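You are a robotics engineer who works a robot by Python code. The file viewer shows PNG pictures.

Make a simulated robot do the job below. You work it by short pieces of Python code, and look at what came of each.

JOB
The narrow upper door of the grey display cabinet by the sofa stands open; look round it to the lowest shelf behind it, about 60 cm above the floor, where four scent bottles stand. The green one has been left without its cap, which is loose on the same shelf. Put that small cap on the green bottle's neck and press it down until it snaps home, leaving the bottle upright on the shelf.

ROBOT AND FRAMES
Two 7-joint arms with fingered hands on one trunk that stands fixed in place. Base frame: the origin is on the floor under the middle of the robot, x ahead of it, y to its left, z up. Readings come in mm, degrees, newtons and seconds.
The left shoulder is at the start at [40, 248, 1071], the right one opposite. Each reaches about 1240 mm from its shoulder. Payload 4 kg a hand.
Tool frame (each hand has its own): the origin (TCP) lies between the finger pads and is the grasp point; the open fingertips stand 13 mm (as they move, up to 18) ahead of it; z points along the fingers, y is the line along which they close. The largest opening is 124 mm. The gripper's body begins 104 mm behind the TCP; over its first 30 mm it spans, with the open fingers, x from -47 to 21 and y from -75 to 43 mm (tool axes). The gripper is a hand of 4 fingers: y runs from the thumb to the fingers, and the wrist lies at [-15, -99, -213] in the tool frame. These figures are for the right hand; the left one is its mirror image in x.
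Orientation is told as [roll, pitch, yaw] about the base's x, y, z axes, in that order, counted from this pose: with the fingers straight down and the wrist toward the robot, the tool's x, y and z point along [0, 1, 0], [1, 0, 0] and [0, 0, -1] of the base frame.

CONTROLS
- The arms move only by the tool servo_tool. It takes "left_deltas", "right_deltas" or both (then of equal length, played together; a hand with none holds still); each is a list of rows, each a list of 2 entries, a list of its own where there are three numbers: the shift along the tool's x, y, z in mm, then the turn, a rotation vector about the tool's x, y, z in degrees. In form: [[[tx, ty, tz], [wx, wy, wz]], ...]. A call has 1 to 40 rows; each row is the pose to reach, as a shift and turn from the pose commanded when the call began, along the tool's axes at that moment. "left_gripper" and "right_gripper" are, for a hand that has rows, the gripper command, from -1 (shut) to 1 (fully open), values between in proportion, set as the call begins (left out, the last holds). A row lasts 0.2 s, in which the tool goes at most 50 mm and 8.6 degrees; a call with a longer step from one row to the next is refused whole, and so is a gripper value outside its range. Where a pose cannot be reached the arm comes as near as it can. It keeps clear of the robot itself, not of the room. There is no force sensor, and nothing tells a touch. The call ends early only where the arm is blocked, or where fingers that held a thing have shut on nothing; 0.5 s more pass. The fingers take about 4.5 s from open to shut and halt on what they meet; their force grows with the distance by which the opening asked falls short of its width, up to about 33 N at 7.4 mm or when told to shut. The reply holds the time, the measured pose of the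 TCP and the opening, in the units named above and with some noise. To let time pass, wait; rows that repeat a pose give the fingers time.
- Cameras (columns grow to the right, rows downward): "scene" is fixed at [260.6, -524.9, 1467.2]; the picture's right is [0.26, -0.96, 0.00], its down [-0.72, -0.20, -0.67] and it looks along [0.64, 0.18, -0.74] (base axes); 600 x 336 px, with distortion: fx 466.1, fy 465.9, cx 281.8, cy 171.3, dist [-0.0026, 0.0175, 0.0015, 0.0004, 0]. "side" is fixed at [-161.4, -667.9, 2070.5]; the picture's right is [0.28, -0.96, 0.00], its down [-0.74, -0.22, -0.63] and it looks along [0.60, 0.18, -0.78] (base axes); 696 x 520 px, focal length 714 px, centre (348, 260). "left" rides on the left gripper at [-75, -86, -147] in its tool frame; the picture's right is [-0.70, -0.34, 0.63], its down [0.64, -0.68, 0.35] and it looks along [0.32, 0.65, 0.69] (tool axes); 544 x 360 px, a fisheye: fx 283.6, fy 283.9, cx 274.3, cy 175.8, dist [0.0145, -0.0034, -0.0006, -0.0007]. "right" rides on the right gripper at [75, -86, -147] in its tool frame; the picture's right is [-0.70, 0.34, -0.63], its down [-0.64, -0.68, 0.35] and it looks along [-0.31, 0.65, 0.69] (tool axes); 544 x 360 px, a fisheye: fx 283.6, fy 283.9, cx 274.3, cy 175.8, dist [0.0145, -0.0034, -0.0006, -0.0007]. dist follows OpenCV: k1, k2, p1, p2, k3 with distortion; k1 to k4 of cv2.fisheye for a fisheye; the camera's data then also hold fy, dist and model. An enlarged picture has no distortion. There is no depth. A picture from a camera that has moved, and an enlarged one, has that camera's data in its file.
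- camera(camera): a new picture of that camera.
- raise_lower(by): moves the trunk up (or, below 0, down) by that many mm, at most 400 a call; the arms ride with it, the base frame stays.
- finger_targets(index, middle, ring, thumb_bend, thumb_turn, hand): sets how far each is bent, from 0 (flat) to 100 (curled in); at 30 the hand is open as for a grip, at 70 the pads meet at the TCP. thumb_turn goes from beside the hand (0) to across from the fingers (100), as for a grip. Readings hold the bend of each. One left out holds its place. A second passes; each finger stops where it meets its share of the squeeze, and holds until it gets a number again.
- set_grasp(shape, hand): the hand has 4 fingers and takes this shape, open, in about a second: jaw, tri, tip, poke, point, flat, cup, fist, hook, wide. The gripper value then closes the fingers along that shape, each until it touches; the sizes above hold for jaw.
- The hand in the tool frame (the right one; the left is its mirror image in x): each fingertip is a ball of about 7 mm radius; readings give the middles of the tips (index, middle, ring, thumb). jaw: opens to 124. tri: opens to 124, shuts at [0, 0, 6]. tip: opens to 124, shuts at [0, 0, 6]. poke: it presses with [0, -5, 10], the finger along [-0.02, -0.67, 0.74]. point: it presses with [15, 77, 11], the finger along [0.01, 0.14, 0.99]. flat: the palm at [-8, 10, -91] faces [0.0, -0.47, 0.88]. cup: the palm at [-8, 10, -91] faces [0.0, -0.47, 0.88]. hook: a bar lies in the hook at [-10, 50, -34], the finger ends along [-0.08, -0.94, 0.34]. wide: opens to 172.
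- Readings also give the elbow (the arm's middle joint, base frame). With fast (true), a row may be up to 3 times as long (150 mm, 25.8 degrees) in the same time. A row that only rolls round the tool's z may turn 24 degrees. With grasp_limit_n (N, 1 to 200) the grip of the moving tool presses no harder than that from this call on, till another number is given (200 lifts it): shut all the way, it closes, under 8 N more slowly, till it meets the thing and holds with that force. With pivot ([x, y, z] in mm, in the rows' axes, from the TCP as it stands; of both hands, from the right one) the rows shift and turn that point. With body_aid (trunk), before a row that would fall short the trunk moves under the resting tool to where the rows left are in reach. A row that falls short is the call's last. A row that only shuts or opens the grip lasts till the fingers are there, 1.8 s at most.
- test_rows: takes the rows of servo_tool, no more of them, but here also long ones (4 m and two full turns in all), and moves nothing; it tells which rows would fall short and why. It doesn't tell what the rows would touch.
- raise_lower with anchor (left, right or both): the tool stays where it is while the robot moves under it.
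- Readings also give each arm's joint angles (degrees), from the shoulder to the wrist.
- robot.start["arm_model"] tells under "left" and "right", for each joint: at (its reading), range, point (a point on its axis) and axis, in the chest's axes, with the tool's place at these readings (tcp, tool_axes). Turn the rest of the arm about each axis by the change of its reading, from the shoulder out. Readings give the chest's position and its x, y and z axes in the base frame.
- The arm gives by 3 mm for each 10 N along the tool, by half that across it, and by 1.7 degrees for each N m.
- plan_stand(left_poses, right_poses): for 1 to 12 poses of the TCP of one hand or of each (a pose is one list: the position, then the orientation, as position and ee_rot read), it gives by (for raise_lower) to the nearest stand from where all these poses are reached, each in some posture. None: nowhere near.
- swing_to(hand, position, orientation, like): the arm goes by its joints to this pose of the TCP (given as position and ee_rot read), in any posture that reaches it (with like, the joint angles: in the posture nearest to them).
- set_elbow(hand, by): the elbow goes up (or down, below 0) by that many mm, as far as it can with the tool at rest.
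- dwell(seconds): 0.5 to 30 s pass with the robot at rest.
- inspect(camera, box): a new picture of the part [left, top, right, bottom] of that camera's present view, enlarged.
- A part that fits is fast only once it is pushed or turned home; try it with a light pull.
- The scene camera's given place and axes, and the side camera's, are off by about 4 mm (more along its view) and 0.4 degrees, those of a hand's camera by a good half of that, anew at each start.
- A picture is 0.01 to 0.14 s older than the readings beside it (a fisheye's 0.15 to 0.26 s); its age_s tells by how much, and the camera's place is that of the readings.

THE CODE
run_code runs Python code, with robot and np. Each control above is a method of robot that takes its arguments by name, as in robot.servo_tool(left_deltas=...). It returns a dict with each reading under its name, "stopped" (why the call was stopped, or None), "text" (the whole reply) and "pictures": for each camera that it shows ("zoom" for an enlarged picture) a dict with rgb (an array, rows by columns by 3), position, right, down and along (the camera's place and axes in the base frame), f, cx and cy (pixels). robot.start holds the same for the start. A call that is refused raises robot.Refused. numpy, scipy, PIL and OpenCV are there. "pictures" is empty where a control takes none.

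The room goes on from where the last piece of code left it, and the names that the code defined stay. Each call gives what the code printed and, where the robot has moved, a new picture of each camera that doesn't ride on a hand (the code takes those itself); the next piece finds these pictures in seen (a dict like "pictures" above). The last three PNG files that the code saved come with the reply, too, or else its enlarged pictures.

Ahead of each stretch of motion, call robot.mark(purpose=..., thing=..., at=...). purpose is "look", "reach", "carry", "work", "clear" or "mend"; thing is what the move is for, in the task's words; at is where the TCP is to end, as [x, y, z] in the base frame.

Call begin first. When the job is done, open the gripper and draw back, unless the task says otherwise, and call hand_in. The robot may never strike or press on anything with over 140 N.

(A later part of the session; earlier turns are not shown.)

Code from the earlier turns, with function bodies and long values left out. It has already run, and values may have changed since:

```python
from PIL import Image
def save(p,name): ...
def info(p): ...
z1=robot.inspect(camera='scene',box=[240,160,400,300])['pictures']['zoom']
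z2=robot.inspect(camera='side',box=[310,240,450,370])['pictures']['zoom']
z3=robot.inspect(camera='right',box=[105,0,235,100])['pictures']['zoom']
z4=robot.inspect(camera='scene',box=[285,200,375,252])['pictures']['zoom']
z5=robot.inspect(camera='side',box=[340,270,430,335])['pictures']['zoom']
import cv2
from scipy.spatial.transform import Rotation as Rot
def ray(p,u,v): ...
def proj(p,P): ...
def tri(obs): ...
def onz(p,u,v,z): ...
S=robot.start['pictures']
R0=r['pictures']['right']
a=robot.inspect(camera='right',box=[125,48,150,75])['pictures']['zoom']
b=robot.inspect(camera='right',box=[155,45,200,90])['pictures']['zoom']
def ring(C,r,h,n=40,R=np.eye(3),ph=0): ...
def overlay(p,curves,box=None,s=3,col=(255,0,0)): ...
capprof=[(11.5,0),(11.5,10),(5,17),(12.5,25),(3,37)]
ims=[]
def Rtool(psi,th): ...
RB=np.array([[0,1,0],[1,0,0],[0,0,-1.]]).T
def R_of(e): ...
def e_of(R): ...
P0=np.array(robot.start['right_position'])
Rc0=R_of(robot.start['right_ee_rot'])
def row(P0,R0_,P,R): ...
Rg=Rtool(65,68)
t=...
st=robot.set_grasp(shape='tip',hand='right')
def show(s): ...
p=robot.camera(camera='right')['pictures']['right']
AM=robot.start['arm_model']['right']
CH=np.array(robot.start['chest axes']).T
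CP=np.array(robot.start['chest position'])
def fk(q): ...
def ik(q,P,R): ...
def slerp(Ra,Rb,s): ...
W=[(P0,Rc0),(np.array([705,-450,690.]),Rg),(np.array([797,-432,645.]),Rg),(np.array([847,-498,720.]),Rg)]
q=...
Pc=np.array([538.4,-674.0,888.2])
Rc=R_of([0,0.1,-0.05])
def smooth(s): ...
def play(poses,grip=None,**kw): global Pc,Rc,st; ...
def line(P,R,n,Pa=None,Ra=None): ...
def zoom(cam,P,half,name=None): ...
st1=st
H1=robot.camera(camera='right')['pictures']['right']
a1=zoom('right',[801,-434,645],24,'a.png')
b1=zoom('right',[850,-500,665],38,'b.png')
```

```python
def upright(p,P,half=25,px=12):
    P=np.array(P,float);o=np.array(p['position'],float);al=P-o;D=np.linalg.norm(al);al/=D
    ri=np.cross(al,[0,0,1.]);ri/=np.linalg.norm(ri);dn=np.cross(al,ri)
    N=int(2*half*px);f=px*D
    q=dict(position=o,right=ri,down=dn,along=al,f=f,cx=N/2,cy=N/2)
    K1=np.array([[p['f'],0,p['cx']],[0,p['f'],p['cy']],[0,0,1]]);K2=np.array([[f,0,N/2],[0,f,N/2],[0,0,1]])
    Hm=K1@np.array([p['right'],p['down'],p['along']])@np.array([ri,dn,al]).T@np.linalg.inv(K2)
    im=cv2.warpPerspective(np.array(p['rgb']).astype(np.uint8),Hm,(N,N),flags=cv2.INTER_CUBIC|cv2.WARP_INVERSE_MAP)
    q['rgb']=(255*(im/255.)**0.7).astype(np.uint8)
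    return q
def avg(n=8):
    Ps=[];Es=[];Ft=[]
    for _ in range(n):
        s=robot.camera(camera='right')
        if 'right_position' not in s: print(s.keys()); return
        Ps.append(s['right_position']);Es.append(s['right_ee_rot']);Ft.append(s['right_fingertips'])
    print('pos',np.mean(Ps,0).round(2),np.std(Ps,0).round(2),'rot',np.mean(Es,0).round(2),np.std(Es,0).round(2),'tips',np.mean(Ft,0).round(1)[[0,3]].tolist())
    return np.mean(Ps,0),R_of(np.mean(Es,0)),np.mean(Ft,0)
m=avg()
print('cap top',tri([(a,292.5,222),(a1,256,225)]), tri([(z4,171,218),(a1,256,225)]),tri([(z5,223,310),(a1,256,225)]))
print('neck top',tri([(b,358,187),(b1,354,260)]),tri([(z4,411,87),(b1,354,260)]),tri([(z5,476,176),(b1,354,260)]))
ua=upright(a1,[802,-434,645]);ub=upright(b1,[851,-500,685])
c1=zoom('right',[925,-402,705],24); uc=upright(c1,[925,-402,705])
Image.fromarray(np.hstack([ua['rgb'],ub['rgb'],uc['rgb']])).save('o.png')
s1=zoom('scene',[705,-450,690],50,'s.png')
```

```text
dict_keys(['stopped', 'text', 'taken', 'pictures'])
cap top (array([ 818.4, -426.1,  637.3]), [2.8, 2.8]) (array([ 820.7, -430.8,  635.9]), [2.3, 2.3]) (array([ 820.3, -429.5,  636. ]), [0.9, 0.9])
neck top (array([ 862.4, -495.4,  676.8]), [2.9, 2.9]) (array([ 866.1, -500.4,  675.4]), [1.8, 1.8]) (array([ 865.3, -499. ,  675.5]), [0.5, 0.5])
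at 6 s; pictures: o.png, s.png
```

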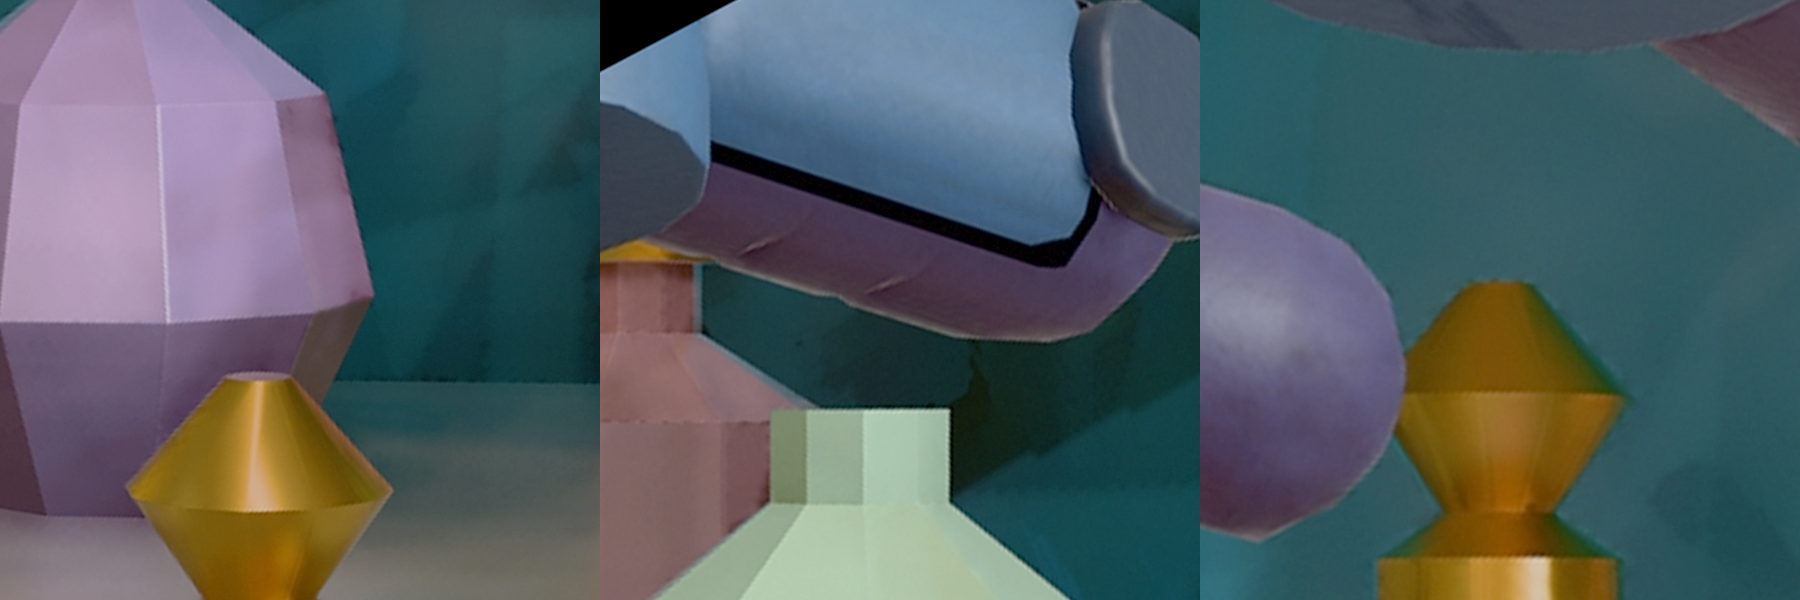

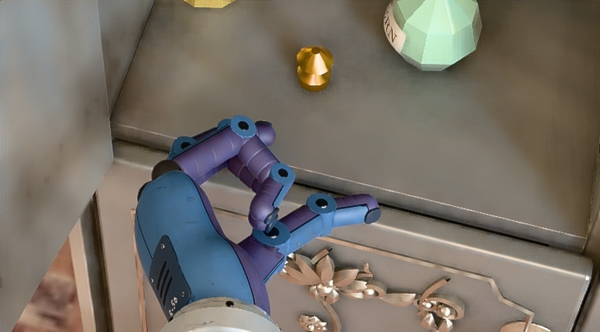

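```python
def tips(s):
    return np.array(s['right_position'])+np.array(s['right_fingertips'])@R_of(s['right_ee_rot']).T
def ball(p,C,r=7):
    al=np.array(C)-np.array(p['position']);al/=np.linalg.norm(al);ri=np.cross(al,[0,0,1.]);ri/=np.linalg.norm(ri);dn=np.cross(al,ri)
    return ring(C,r,0,R=np.stack([ri,dn,al],1))
T=tips(st1);print(T.round(1))
cs=[robot.camera(camera='right')['pictures']['right'] for _ in range(6)]
print([c_['position'] for c_ in cs],[c_['along'] for c_ in cs])
mid=(T[0]+T[3])/2
h=zoom('right',mid,70); s_=zoom('scene',mid,28); d_=zoom('side',mid,43)
ims=[overlay(p,[ball(p,T[0]),ball(p,T[3]),ball(p,T[2])],s=1.5) for p in (h,s_,d_)]
Image.fromarray(ims[0]).save('h.png');Image.fromarray(np.vstack([ims[1],ims[2][:,72:972]])).save('s.png')
a1b=zoom('right',[820,-429,620],24); ua=upright(a1b,[820,-429,620]);ub=upright(b1,[865,-499,675])
c1=zoom('right',[955,-390,685],24); uc=upright(c1,[955,-390,685])
Image.fromarray(np.hstack([ua['rgb'],ub['rgb'],uc['rgb']])).save('o.png')
```

```text
[[ 718.  -418.1  691.9]
 [ 650.4 -432.8  723. ]
 [ 646.7 -434.3  741.1]
 [ 688.  -483.   690.6]]
[array([ 514.6, -458.3,  680. ]), array([ 514.6, -458.3,  680. ]), array([ 514.6, -458.3,  680. ]), array([ 514.6, -458.3,  680. ]), array([ 514.6, -458.3,  680. ]), array([ 514.6, -458.3,  680. ])] [array([0.9626, 0.2688, 0.0328]), array([0.9626, 0.2688, 0.0328]), array([0.9626, 0.2688, 0.0328]), array([0.9626, 0.2688, 0.0328]), array([0.9626, 0.2688, 0.0328]), array([0.9626, 0.2688, 0.0328])]
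at 6 s; pictures: h.png, s.png, o.png
```

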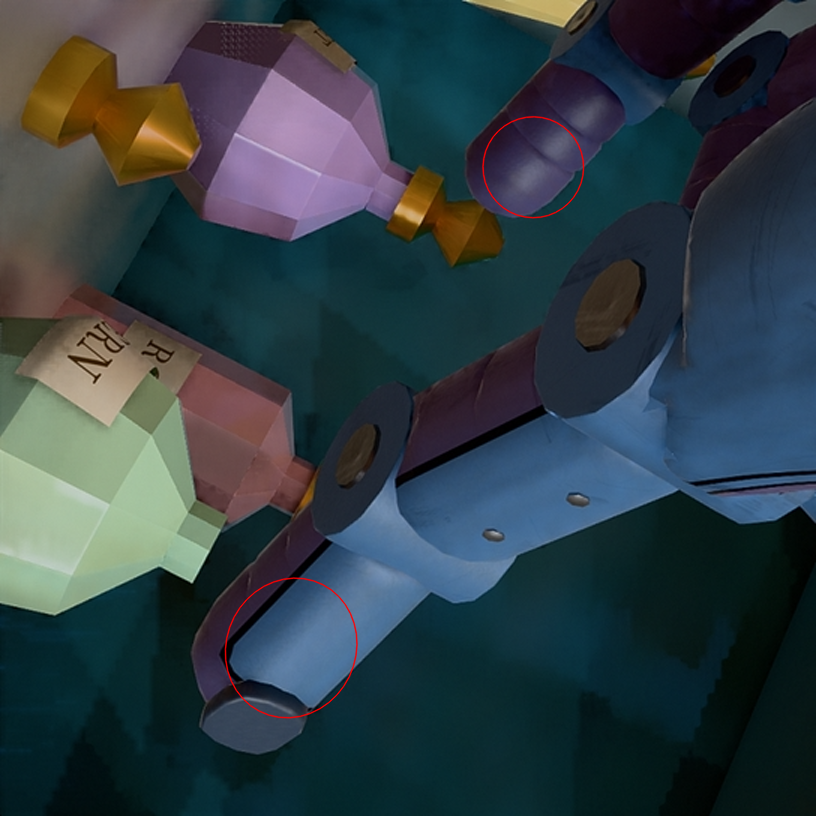

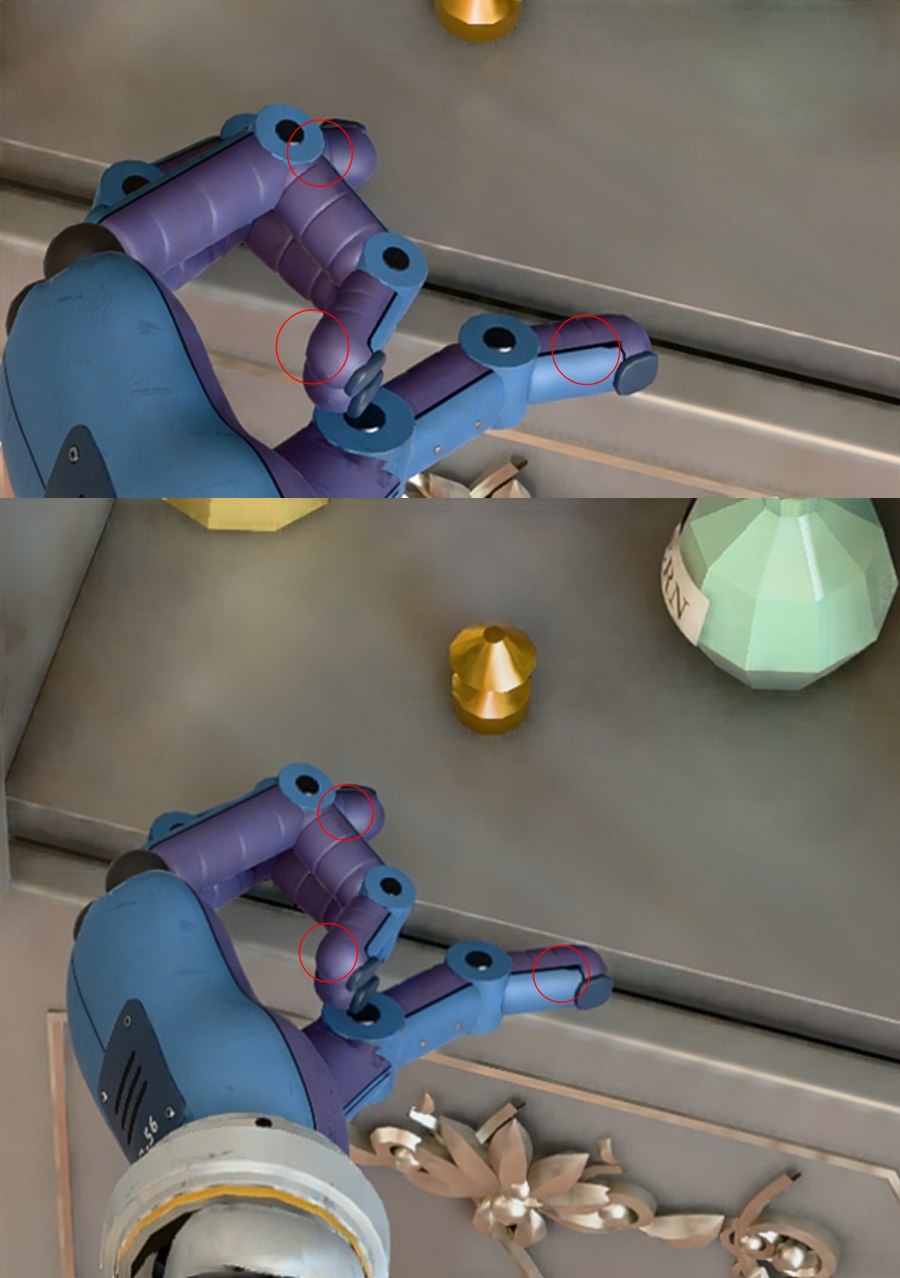

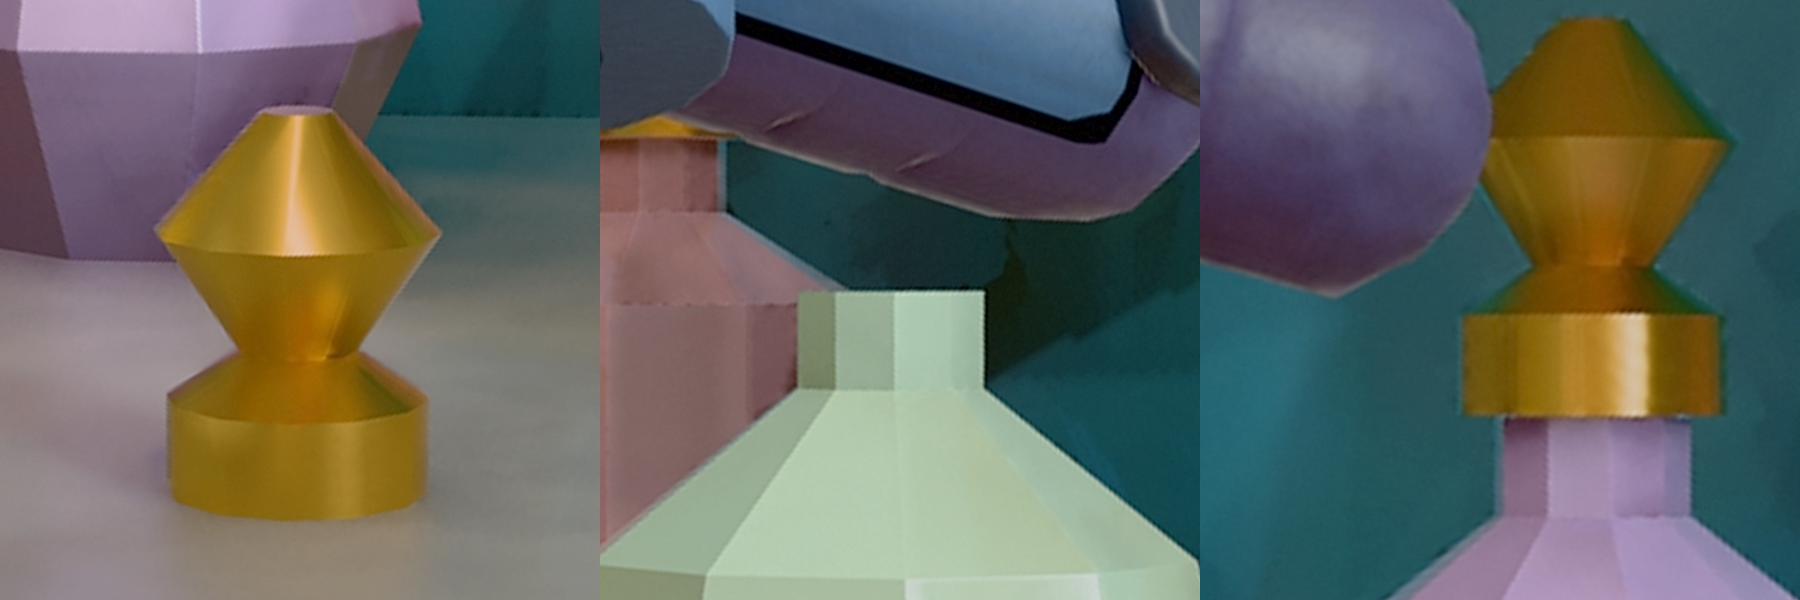

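```python
P1=np.array(st1['right_position']);R1=R_of(st1['right_ee_rot'])
def tt(name,uh,us,ud):
    X,e=tri([(h,uh[0]/1.5,uh[1]/1.5),(s_,us[0]/1.5,us[1]/1.5)])
    X2,e2=tri([(h,uh[0]/1.5,uh[1]/1.5),(d_,(ud[0]+72)/1.5,(ud[1]-498)/1.5)])
    print(name,X,e,X2,e2,'tool',(R1.T@(X-P1)).round(1),(R1.T@(X2-P1)).round(1))
tt('thumb tip',(260,662),(613,350),(578,976))
tt('thumb IP',(410,505),(493,372),(473,982))
tt('thumb MCP',(690,385),(362,462),(362,1045))
tt('index tip',(515,170),(345,153),(357,814))
print(R1.T@(np.array(H1['position'])-P1))
from scipy.optimize import least_squares
# bundle adjustment of camera mounts
obs=[('cap',a,'h',292.5,222),('cap',a1,'h',256,225),('cap',z4,'s',171,218),('cap',z5,'d',223,310),
('neck',b,'h',358,187),('neck',b1,'h',354,260),('neck',z4,'s',411,87),('neck',z5,'d',476,176),
('th',h,'h',260/1.5,662/1.5),('th',s_,'s',613/1.5,350/1.5),('th',d_,'d',650/1.5,478/1.5),
('ix',h,'h',515/1.5,170/1.5),('ix',s_,'s',345/1.5,153/1.5),('ix',d_,'d',429/1.5,316/1.5)]
def corr(p,e):
    A=np.array([p['right'],p['down'],p['along']]).T
    q=dict(p);q['position']=np.array(p['position'])+A@e[:3];A=A@Rot.from_rotvec(e[3:],degrees=True).as_matrix()
    q['right'],q['down'],q['along']=A.T;return q
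def BA(obs,init,priors):
    names=list(init)
    def res(x):
        E={k:x[6*i:6*i+6] for i,k in enumerate('hsd')};X={n:x[18+3*i:21+3*i] for i,n in enumerate(names)}
        r_=[E['h']/[1.5,1.5,1.5,.15,.15,.15],E['s']/[2.5,2.5,4,.3,.3,.3],E['d']/[2.5,2.5,4,.3,.3,.3]]
        for n,p,c_,u,v in obs:
            o,d=ray(corr(p,E[c_]),u,v); sg=0.4+(0.0015*np.linalg.norm(X[n]-o) if c_=='h' else 0)
            r_.append(np.cross(X[n]-o,d)/sg)
        for n,(P,sg) in priors.items(): r_.append((X[n]-P)/sg)
        return np.concatenate(r_)
    x0=np.r_[np.zeros(18),np.concatenate([init[n] for n in names])]
    sol=least_squares(res,x0);x=sol.x;sd=np.sqrt(np.diag(np.linalg.inv(sol.jac.T@sol.jac)))
    print('cost',sol.cost)
    for i,n in enumerate(names): print(n,x[18+3*i:21+3*i].round(1),sd[18+3*i:21+3*i].round(1))
    E={k:x[6*i:6*i+6] for i,k in enumerate('hsd')};print({k:v.round(2) for k,v in E.items()})
    return E,{n:x[18+3*i:21+3*i] for i,n in enumerate(names)}
init=dict(cap=[820,-429,636],neck=[865,-499,676],th=T[3],ix=T[0])
E,X=BA(obs,init,dict(th=(T[3],2),ix=(T[0],2)))
print(T[[3,0]])
```

```text
thumb tip [ 690.8 -487.4  688.4] [1.1, 1.1] [ 689.9 -486.6  688.4] [0.5, 0.5] tool [  1.1 -39.1  10. ] [  1.6 -38.8   9. ]
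thumb IP [ 676.  -465.   694.1] [1.0, 1.0] [ 677.  -463.7  694.3] [0.4, 0.4] tool [  4.4 -25.1 -13.3] [  4.1 -23.5 -13.1]
thumb MCP [ 642.1 -444.9  708. ] [1.4, 1.4] [ 643.4 -443.8  708.3] [0.4, 0.4] tool [  6.3 -21.2 -54.9] [  5.7 -19.7 -54.4]
index tip [ 720.1 -421.3  690. ] [2.0, 2.0] [ 719.4 -420.2  690. ] [0.7, 0.7] tool [-0.1 33.2  8.1] [ 0.4 33.9  7. ]
[  73.79169523  -87.16504274 -146.09842929]
cost 3.9760137134721014
cap [ 818.1 -428.1  639.2] [1.6 1.  1.2]
neck [ 863.  -497.   678.5] [1.6 0.9 1.2]
th [ 688.5 -484.3  690.6] [1.1 0.8 1. ]
ix [ 718.3 -418.6  692.2] [1.2 0.9 1. ]
{'h': array([ 1.84,  0.04,  1.6 , -0.11,  0.12, -0.06]), 's': array([-0.65,  0.16, -1.75,  0.05, -0.29, -0.08]), 'd': array([-0.28, -0.18,  0.89,  0.02, -0.08,  0.06])}
[[ 687.96491914 -482.97698431  690.56676021]
 [ 717.98988721 -418.08066112  691.91528839]]
at 6 s; pictures: none, as the robot has not moved
```

```python
Pc=P1.copy(); Rc=R1.copy()
def bez(ctrl,R,n):
    pts=[Pc]+[np.array(c_,float) for c_ in ctrl];out=[]
    for s in np.linspace(0,1,n+1)[1:]:
        t=smooth(s);q=pts
        while len(q)>1: q=[q[i]*(1-t)+q[i+1]*t for i in range(len(q)-1)]
        out.append((q[0],slerp(Rc,R,t)))
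    return out
robot.mark(purpose='reach',thing='small cap of the green bottle',at=[816,-428,622])
play(bez([[765,-429,650],[811,-427.5,626]],Rg,11))
st2=st;T2=tips(st2);print(T2.round(1))
h2=zoom('right',[818,-428,622],45,'h.png'); s2=zoom('scene',[812,-428,625],27,'s.png'); d2=zoom('side',[812,-428,625],40,'d.png')
```

```text
stopped None
clock 8.3
left_position [727.0, -65.1, 888.2]
right_position [812.4, -434.2, 629.4]
right_ee_rot [-68.6, 0.1, 64.8]
right_grip_width 56.6
right_shape tip
right_bend [52.0, 93.0, 95.0, 52.0, 100.0]
right_fingertips [[-0.6, 35.2, 4.3], [-8.6, -6.8, -58.3], [-24.3, -9.8, -67.6], [0.8, -36.3, 5.1]]
right_joint angles [34.2, 59.5, -47.6, 103.3, -9.0, -21.8, -4.1]
right_elbow [187.4, -682.8, 823.8]
right joints allow a turn about the tool's z of [70.0, -220.0]
chest position [5.9, -3.0, 1076.7]
cmd [ 811.  -427.5  626. ] [-68.   0.  65.]
[[ 831.2 -404.1  628.3]
 [ 763.3 -418.5  658.7]
 [ 759.3 -420.   676.7]
 [ 801.  -468.9  626.9]]
at 8 s; pictures: scene, side, h.png, s.png, d.png
```

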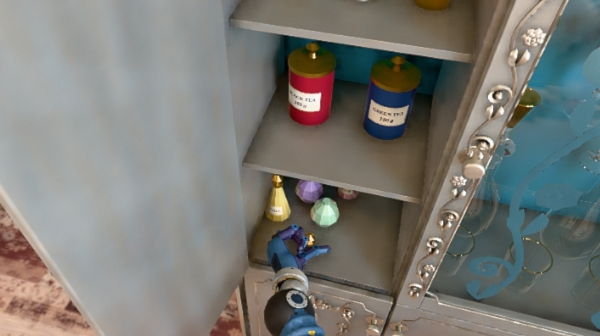

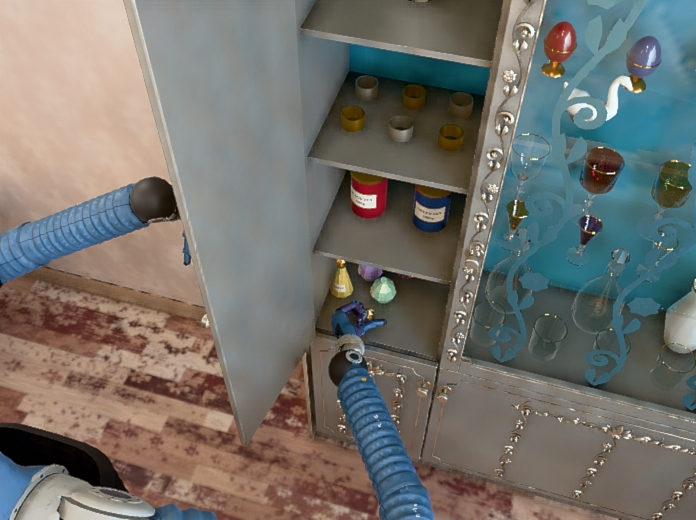

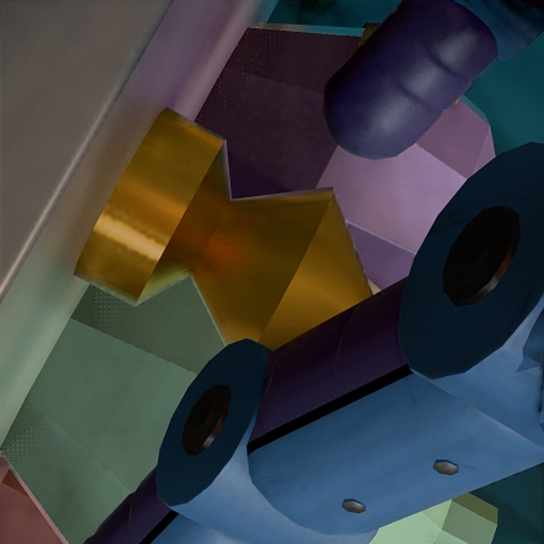

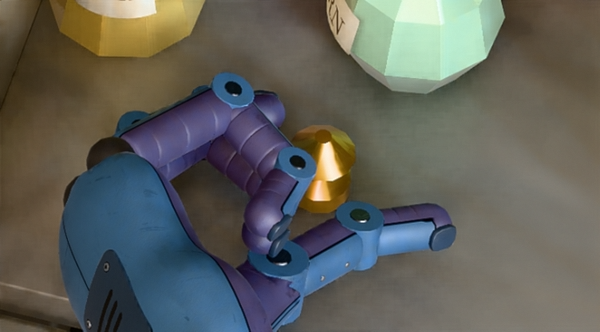

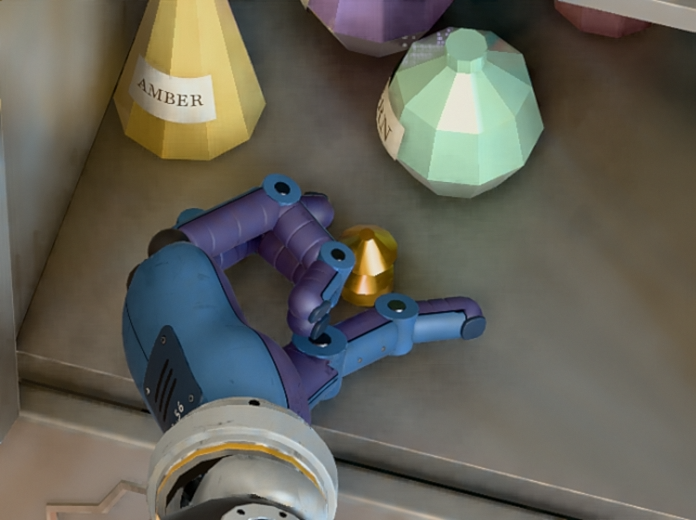

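```python
print(st2['text'])
P2=np.array(st2['right_position']);R2=R_of(st2['right_ee_rot'])
print('cam in tool',R2.T@(np.array(h2['position'])-P2), h2['position'])
print('fk',fk(st2['right_joint angles'])[0],fk(st1['right_joint angles'])[0],fk(robot.start['right_joint angles'])[0])
sc=lambda p:corr(p,E['s']); dc=lambda p:corr(p,E['d']); hc=lambda p:corr(p,E['h'])
print('thumb seen',onz(sc(s2),430,225,T2[3][2]),onz(dc(d2),464,316,T2[3][2]),T2[3])
print('index seen',onz(sc(s2),265,110,T2[0][2]),onz(dc(d2),317,210,T2[0][2]),T2[0])
print('cap top',onz(sc(s2),323,136,639.2),onz(dc(d2),370,232,639.2))
print('neck',onz(dc(d2),466,44,678.5))
H2=robot.camera(camera='right')['pictures']['right']; Image.fromarray(H2['rgb']).resize((1088,720),Image.LANCZOS).save('r.png')
z1b=robot.inspect(camera='scene',box=[240,160,400,300])['pictures']['zoom']
z2b=robot.inspect(camera='side',box=[310,240,450,370])['pictures']['zoom']
Image.fromarray(np.hstack([z1['rgb'],z1b['rgb']])).save('s.png');Image.fromarray(np.hstack([z2['rgb'],z2b['rgb']])).save('d.png')
```

```text
clock: 8.3
left_position: [727.0, -65.1, 888.2]
left_ee_rot: [0.1, 0.2, 0.0]
left_grip_width: 123.7
left_shape: jaw
left_bend: [30.0, 30.0, 30.0, 30.0, 98.0]
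left_fingertips: [[-8.5, 68.3, 5.2], [9.0, 69.1, 5.1], [25.5, 69.9, 0.0], [-0.2, -69.4, 1.3]]
left_joint angles: [73.6, 16.0, -57.3, 107.0, 33.7, -107.3, 63.4]
left_elbow: [511.0, 361.2, 877.8]
right_position: [812.4, -434.2, 629.4]
right_ee_rot: [-68.6, 0.1, 64.8]
right_grip_width: 56.6
right_shape: tip
right_bend: [52.0, 93.0, 95.0, 52.0, 100.0]
right_fingertips: [[-0.6, 35.2, 4.3], [-8.6, -6.8, -58.3], [-24.3, -9.8, -67.6], [0.8, -36.3, 5.1]]
right_joint angles: [34.2, 59.5, -47.6, 103.3, -9.0, -21.8, -4.1]
right_elbow: [187.4, -682.8, 823.8]
right joints allow a turn about the tool's z of: [70.0, -220.0]
trunk travel left (down, up): [-233.0, 244.0]
chest position: [5.9, -3.0, 1076.7]
chest axes: [[0.9891, 0.0002, -0.1471], [0.0001, 1.0, 0.0022], [0.1471, -0.0022, 0.9891]]
cam in tool [  75.6918517   -85.84509788 -146.41513841] [ 627.5 -442.1  612.5]
fk [ 809.54825179 -432.54400919  634.80039646] [ 697.3748816  -445.66974317  700.61176167] [ 535.89520391 -670.12880304  895.93480275]
thumb seen [ 800.4 -470.4  626.9] [ 800.8 -471.   626.9] [ 800.97464547 -468.94676525  626.85764314]
index seen [ 830.5 -404.4  628.3] [ 830.9 -405.3  628.3] [ 831.20725897 -404.14957042  628.3282293 ]
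cap top [ 817.9 -428.   639.2] [ 819.3 -429.1  639.2]
neck [ 886.1 -447.4  678.5]
at 8 s; pictures: r.png, s.png, d.png
```

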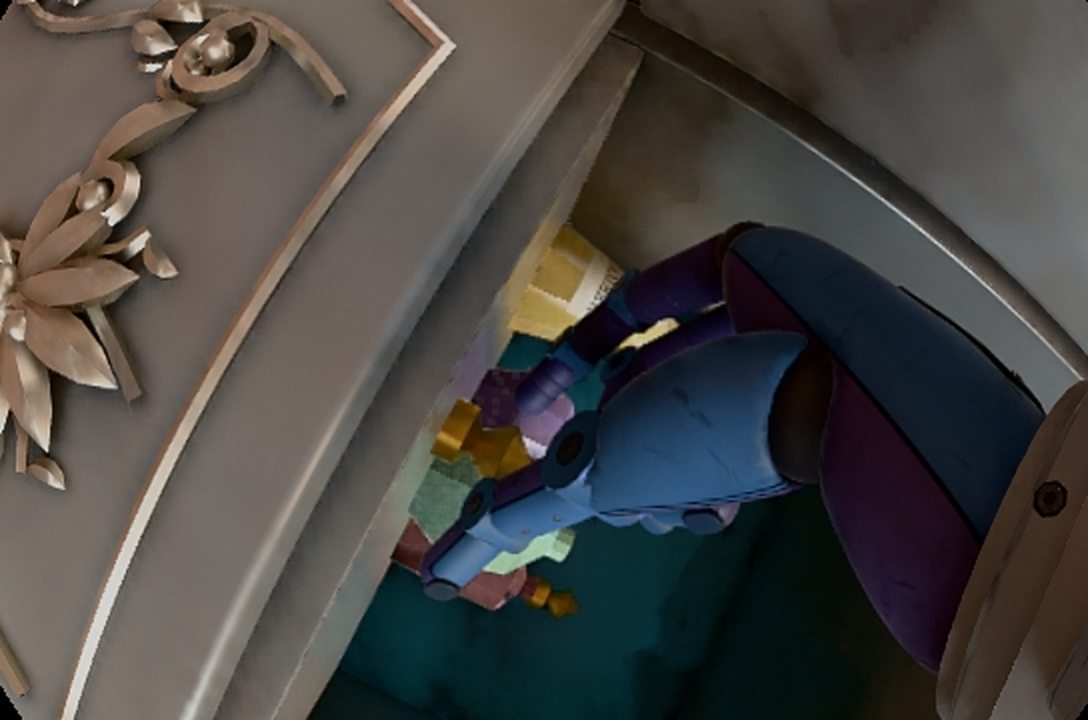

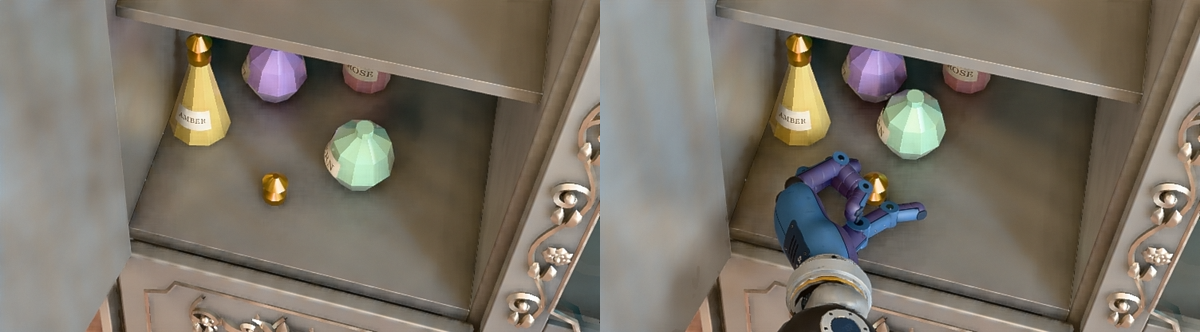

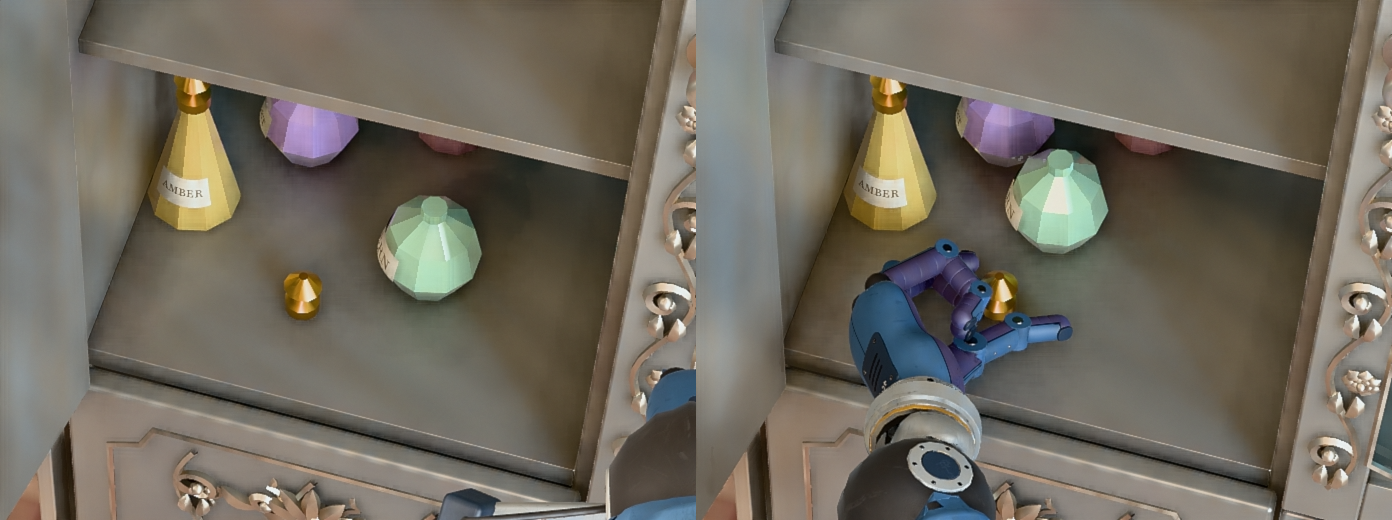

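```python
t=robot.test_rows(right_deltas=[[[0,0,0],[0,0,0]]]); print(t['text']); print(t.keys())
print(T2.round(1))
h2b=zoom('right',[818,-428,622],45)
print(h2b['position'])
u2=upright(hc(h2b),[818.1,-428.1,620.7],half=30,px=12)
capprof=[(11,0),(11,8.5),(5,12.5),(12,23),(3,33)]
C=np.array([818.1,-428.1,606.2])
Image.fromarray(overlay(u2,[ring(C,*q) for q in capprof]+[ball(u2,T2[0]),ball(u2,T2[3])],s=1.3)).save('o.png')
```

```text
every row is in reach
right fingertips at the last pose, as now bent (base frame): [[831.0, -398.0, 625.0], [763.0, -413.0, 657.0], [759.0, -414.0, 674.0], [801.0, -463.0, 624.0]]
dict_keys(['stopped', 'text', 'every row is in reach', 'right fingertips at the last pose, as now bent (base frame)', 'pictures'])
[[ 831.2 -404.1  628.3]
 [ 763.3 -418.5  658.7]
 [ 759.3 -420.   676.7]
 [ 801.  -468.9  626.9]]
[ 627.5 -442.1  612.5]
at 8 s; pictures: scene, side, o.png
```

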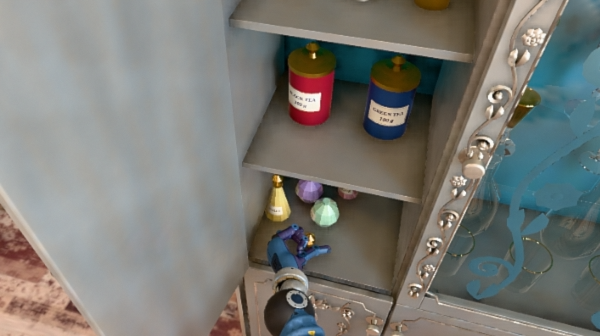

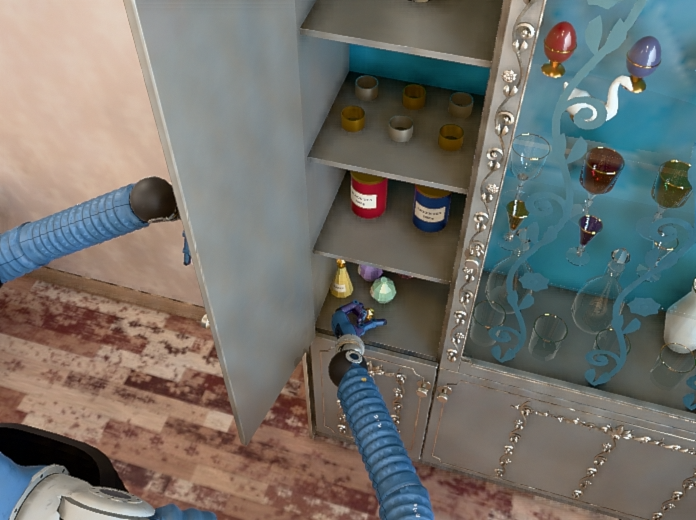

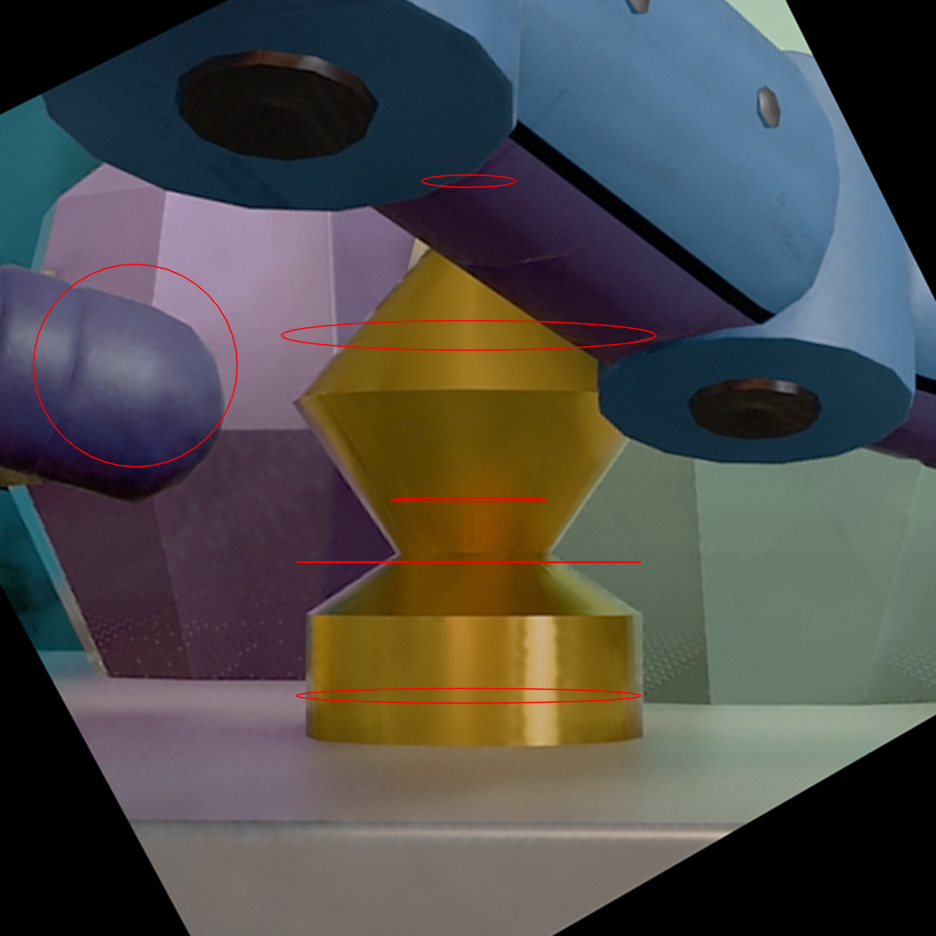

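```python
Pc=np.array([812.2,-428.3,626.3])
play(line([816.4,-427.5,621.3],Rg,4),grip=-0.28)
st3=st;T3=tips(st3);print(T3.round(1))
def cmdtips():
    t=robot.test_rows(right_deltas=[[[0,0,0],[0,0,0]]]); return np.array(t['right fingertips at the last pose, as now bent (base frame)'])
print('cmd-meas',(cmdtips()-T3).mean(0))
h3=zoom('right',[818,-428,620],50); s3=zoom('scene',[812,-428,625],27,'s.png'); d3=zoom('side',[812,-428,625],40,'d.png')
u3=upright(hc(h3),[818.1,-428.1,620.7],half=30,px=12)
print('cam in tool',R_of(st['right_ee_rot']).T@(np.array(h3['position'])-st['right_position']))
Image.fromarray(overlay(u3,[ring(C,*q) for q in capprof]+[ball(u3,T3[0]),ball(u3,T3[3])],s=1.3)).save('o.png')
```

```text
STOPPED clock: 9.7
left_position: [727.4, -64.9, 888.4]
left_ee_rot: [0.1, 0.1, 0.0]
left_grip_width: 123.7
left_shape: jaw
left_bend: [30.0, 30.0, 30.0, 30.0, 98.0]
left_fingertips: [[-8.5, 68.3, 5.2], [9.0, 69.1, 5.1], [25.5, 69.9, 0.0], [-0.2, -69.4, 1.3]]
left_joint angles: [73.8, 16.0, -57.1, 107.1, 33.8, -107.5, 63.4]
left_elbow: [509.1, 362.5, 878.5]
right_position: [813.0, -435.9, 628.9]
right_ee_rot: [-68.6, 0.1, 64.8]
right_grip_width: 39.7
right_shape: tip
right_bend: [58.0, 96.0, 99.0, 57.0, 100.0]
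right_fingertips: [[0.1, 24.9, 5.4], [-7.9, -6.1, -62.1], [-24.0, -9.2, -74.2], [1.5, -26.1, 8.1]]
right_joint angles: [36.5, 60.5, -50.5, 103.4, -11.0, -22.2, -0.7]
right_elbow: [192.6, -685.7, 834.4]
right joints allow a turn about the tool's z of: [70.0, -220.0]
trunk travel left (down, up): [-232.0, 245.0]
chest position: [6.8, -3.4, 1072.9]
chest axes: [[0.9887, 0.0004, -0.1497], [0.0001, 1.0, 0.003], [0.1497, -0.003, 0.9887]]
stopped in row 1 (right hand): the arm was blocked; the commanded pose is now the measured one
stopped stopped in row 1 (right hand): the arm was blocked; the commanded pose is now the measured one
clock 9.7
left_position [727.4, -64.9, 888.4]
right_position [813.0, -435.9, 628.9]
right_ee_rot [-68.6, 0.1, 64.8]
right_grip_width 39.7
right_shape tip
right_bend [58.0, 96.0, 99.0, 57.0, 100.0]
right_fingertips [[0.1, 24.9, 5.4], [-7.9, -6.1, -62.1], [-24.0, -9.2, -74.2], [1.5, -26.1, 8.1]]
right_joint angles [36.5, 60.5, -50.5, 103.4, -11.0, -22.2, -0.7]
right_elbow [192.6, -685.7, 834.4]
right joints allow a turn about the tool's z of [70.0, -220.0]
chest position [6.8, -3.4, 1072.9]
cmd [ 812.2 -428.3  626.3] [-68.   0.  65.]
[[ 828.1 -415.5  626.8]
 [ 760.7 -418.   658.9]
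 [ 754.5 -418.5  678.3]
 [ 808.2 -462.5  624.6]]
cmd-meas [0.10492822 1.36018163 0.33836324]
cam in tool [  75.30017364  -85.73985653 -147.33465598]
at 10 s; pictures: scene, side, s.png, d.png, o.png
```

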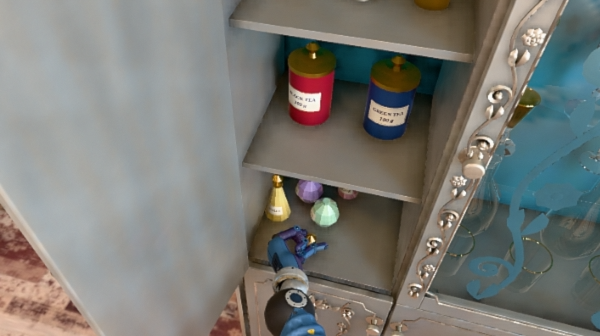

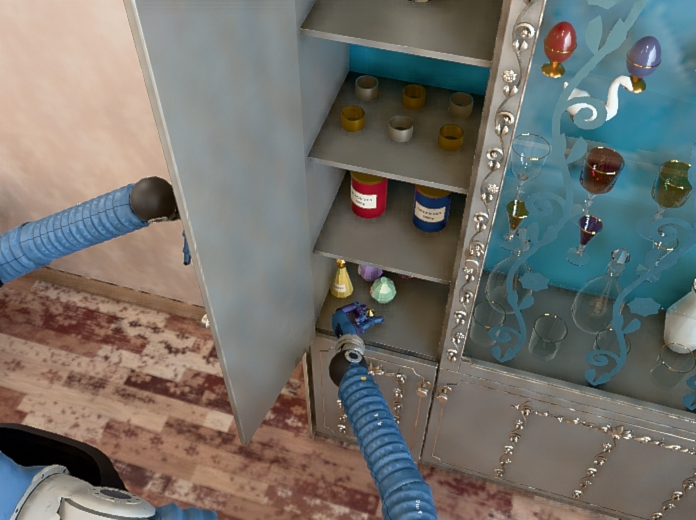

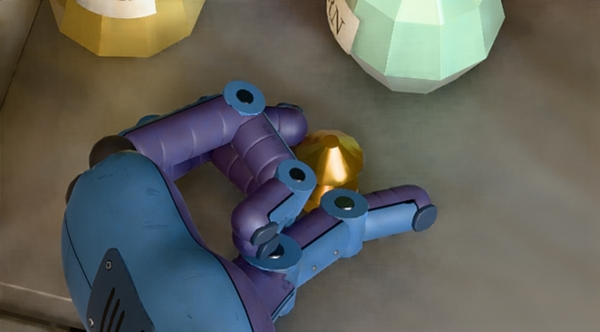

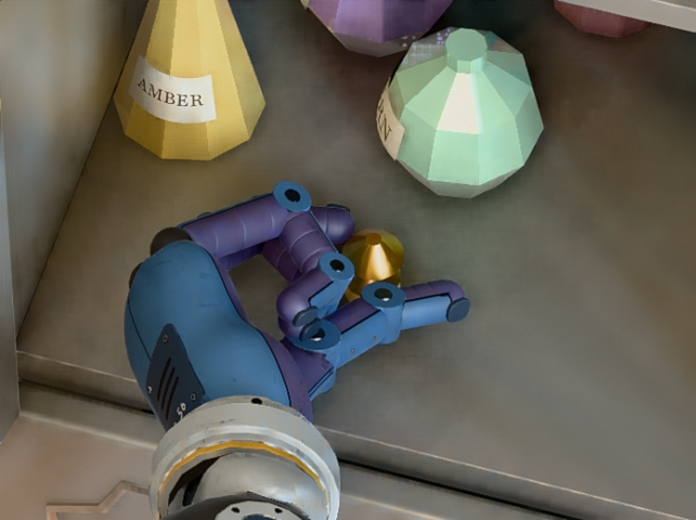

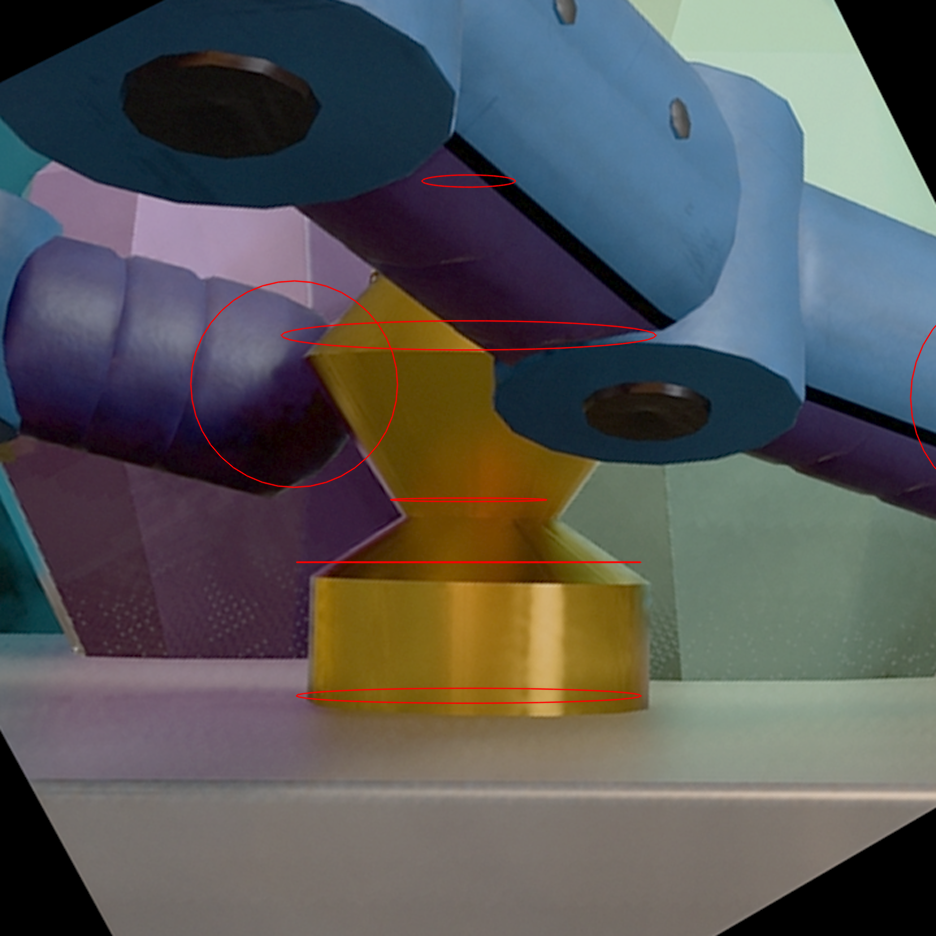

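```python
robot.mark(purpose='mend',thing='right elbow, after the arm was blocked',at=[813,-436,629])
st=robot.set_elbow(hand='right',by=130); show(st)
st4=st;T4=tips(st4);print(T4.round(1))
off=(cmdtips()-T4).mean(0);print('cmd-meas',off)
h4=zoom('right',[818,-428,620],50); s4=zoom('scene',[812,-428,625],27,'s.png'); d4=zoom('side',[812,-428,625],40,'d.png')
u4=upright(hc(h4),[818.1,-428.1,620.7],half=30,px=12)
print('cam in tool',R_of(st['right_ee_rot']).T@(np.array(h4['position'])-st['right_position']))
Image.fromarray(overlay(u4,[ring(C,*q) for q in capprof]+[ball(u4,T4[0]),ball(u4,T4[3])],s=1.3)).save('o.png')
```

```text
stopped None
clock 12.0
left_position [726.3, -64.2, 888.0]
right_position [813.0, -436.1, 628.9]
right_ee_rot [-68.5, 0.1, 64.8]
right_grip_width 45.1
right_shape tip
right_bend [56.0, 94.0, 95.0, 56.0, 100.0]
right_fingertips [[0.2, 29.1, 4.8], [-9.2, -6.1, -59.8], [-22.7, -10.2, -67.3], [0.5, -29.8, 6.7]]
right_joint angles [73.3, 65.4, -98.4, 103.6, -33.5, -29.6, 38.9]
right_elbow [261.8, -703.2, 956.2]
chest position [6.8, -3.9, 1071.8]
[[ 829.4 -411.6  626.9]
 [ 763.1 -419.3  659.4]
 [ 759.6 -422.1  674.7]
 [ 805.8 -465.6  626. ]]
cmd-meas [ 0.28961323  0.93569252 -0.00653294]
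cam in tool [  75.5572063   -85.73985653 -147.20300805]
at 12 s; pictures: scene, side, s.png, d.png, o.png
```

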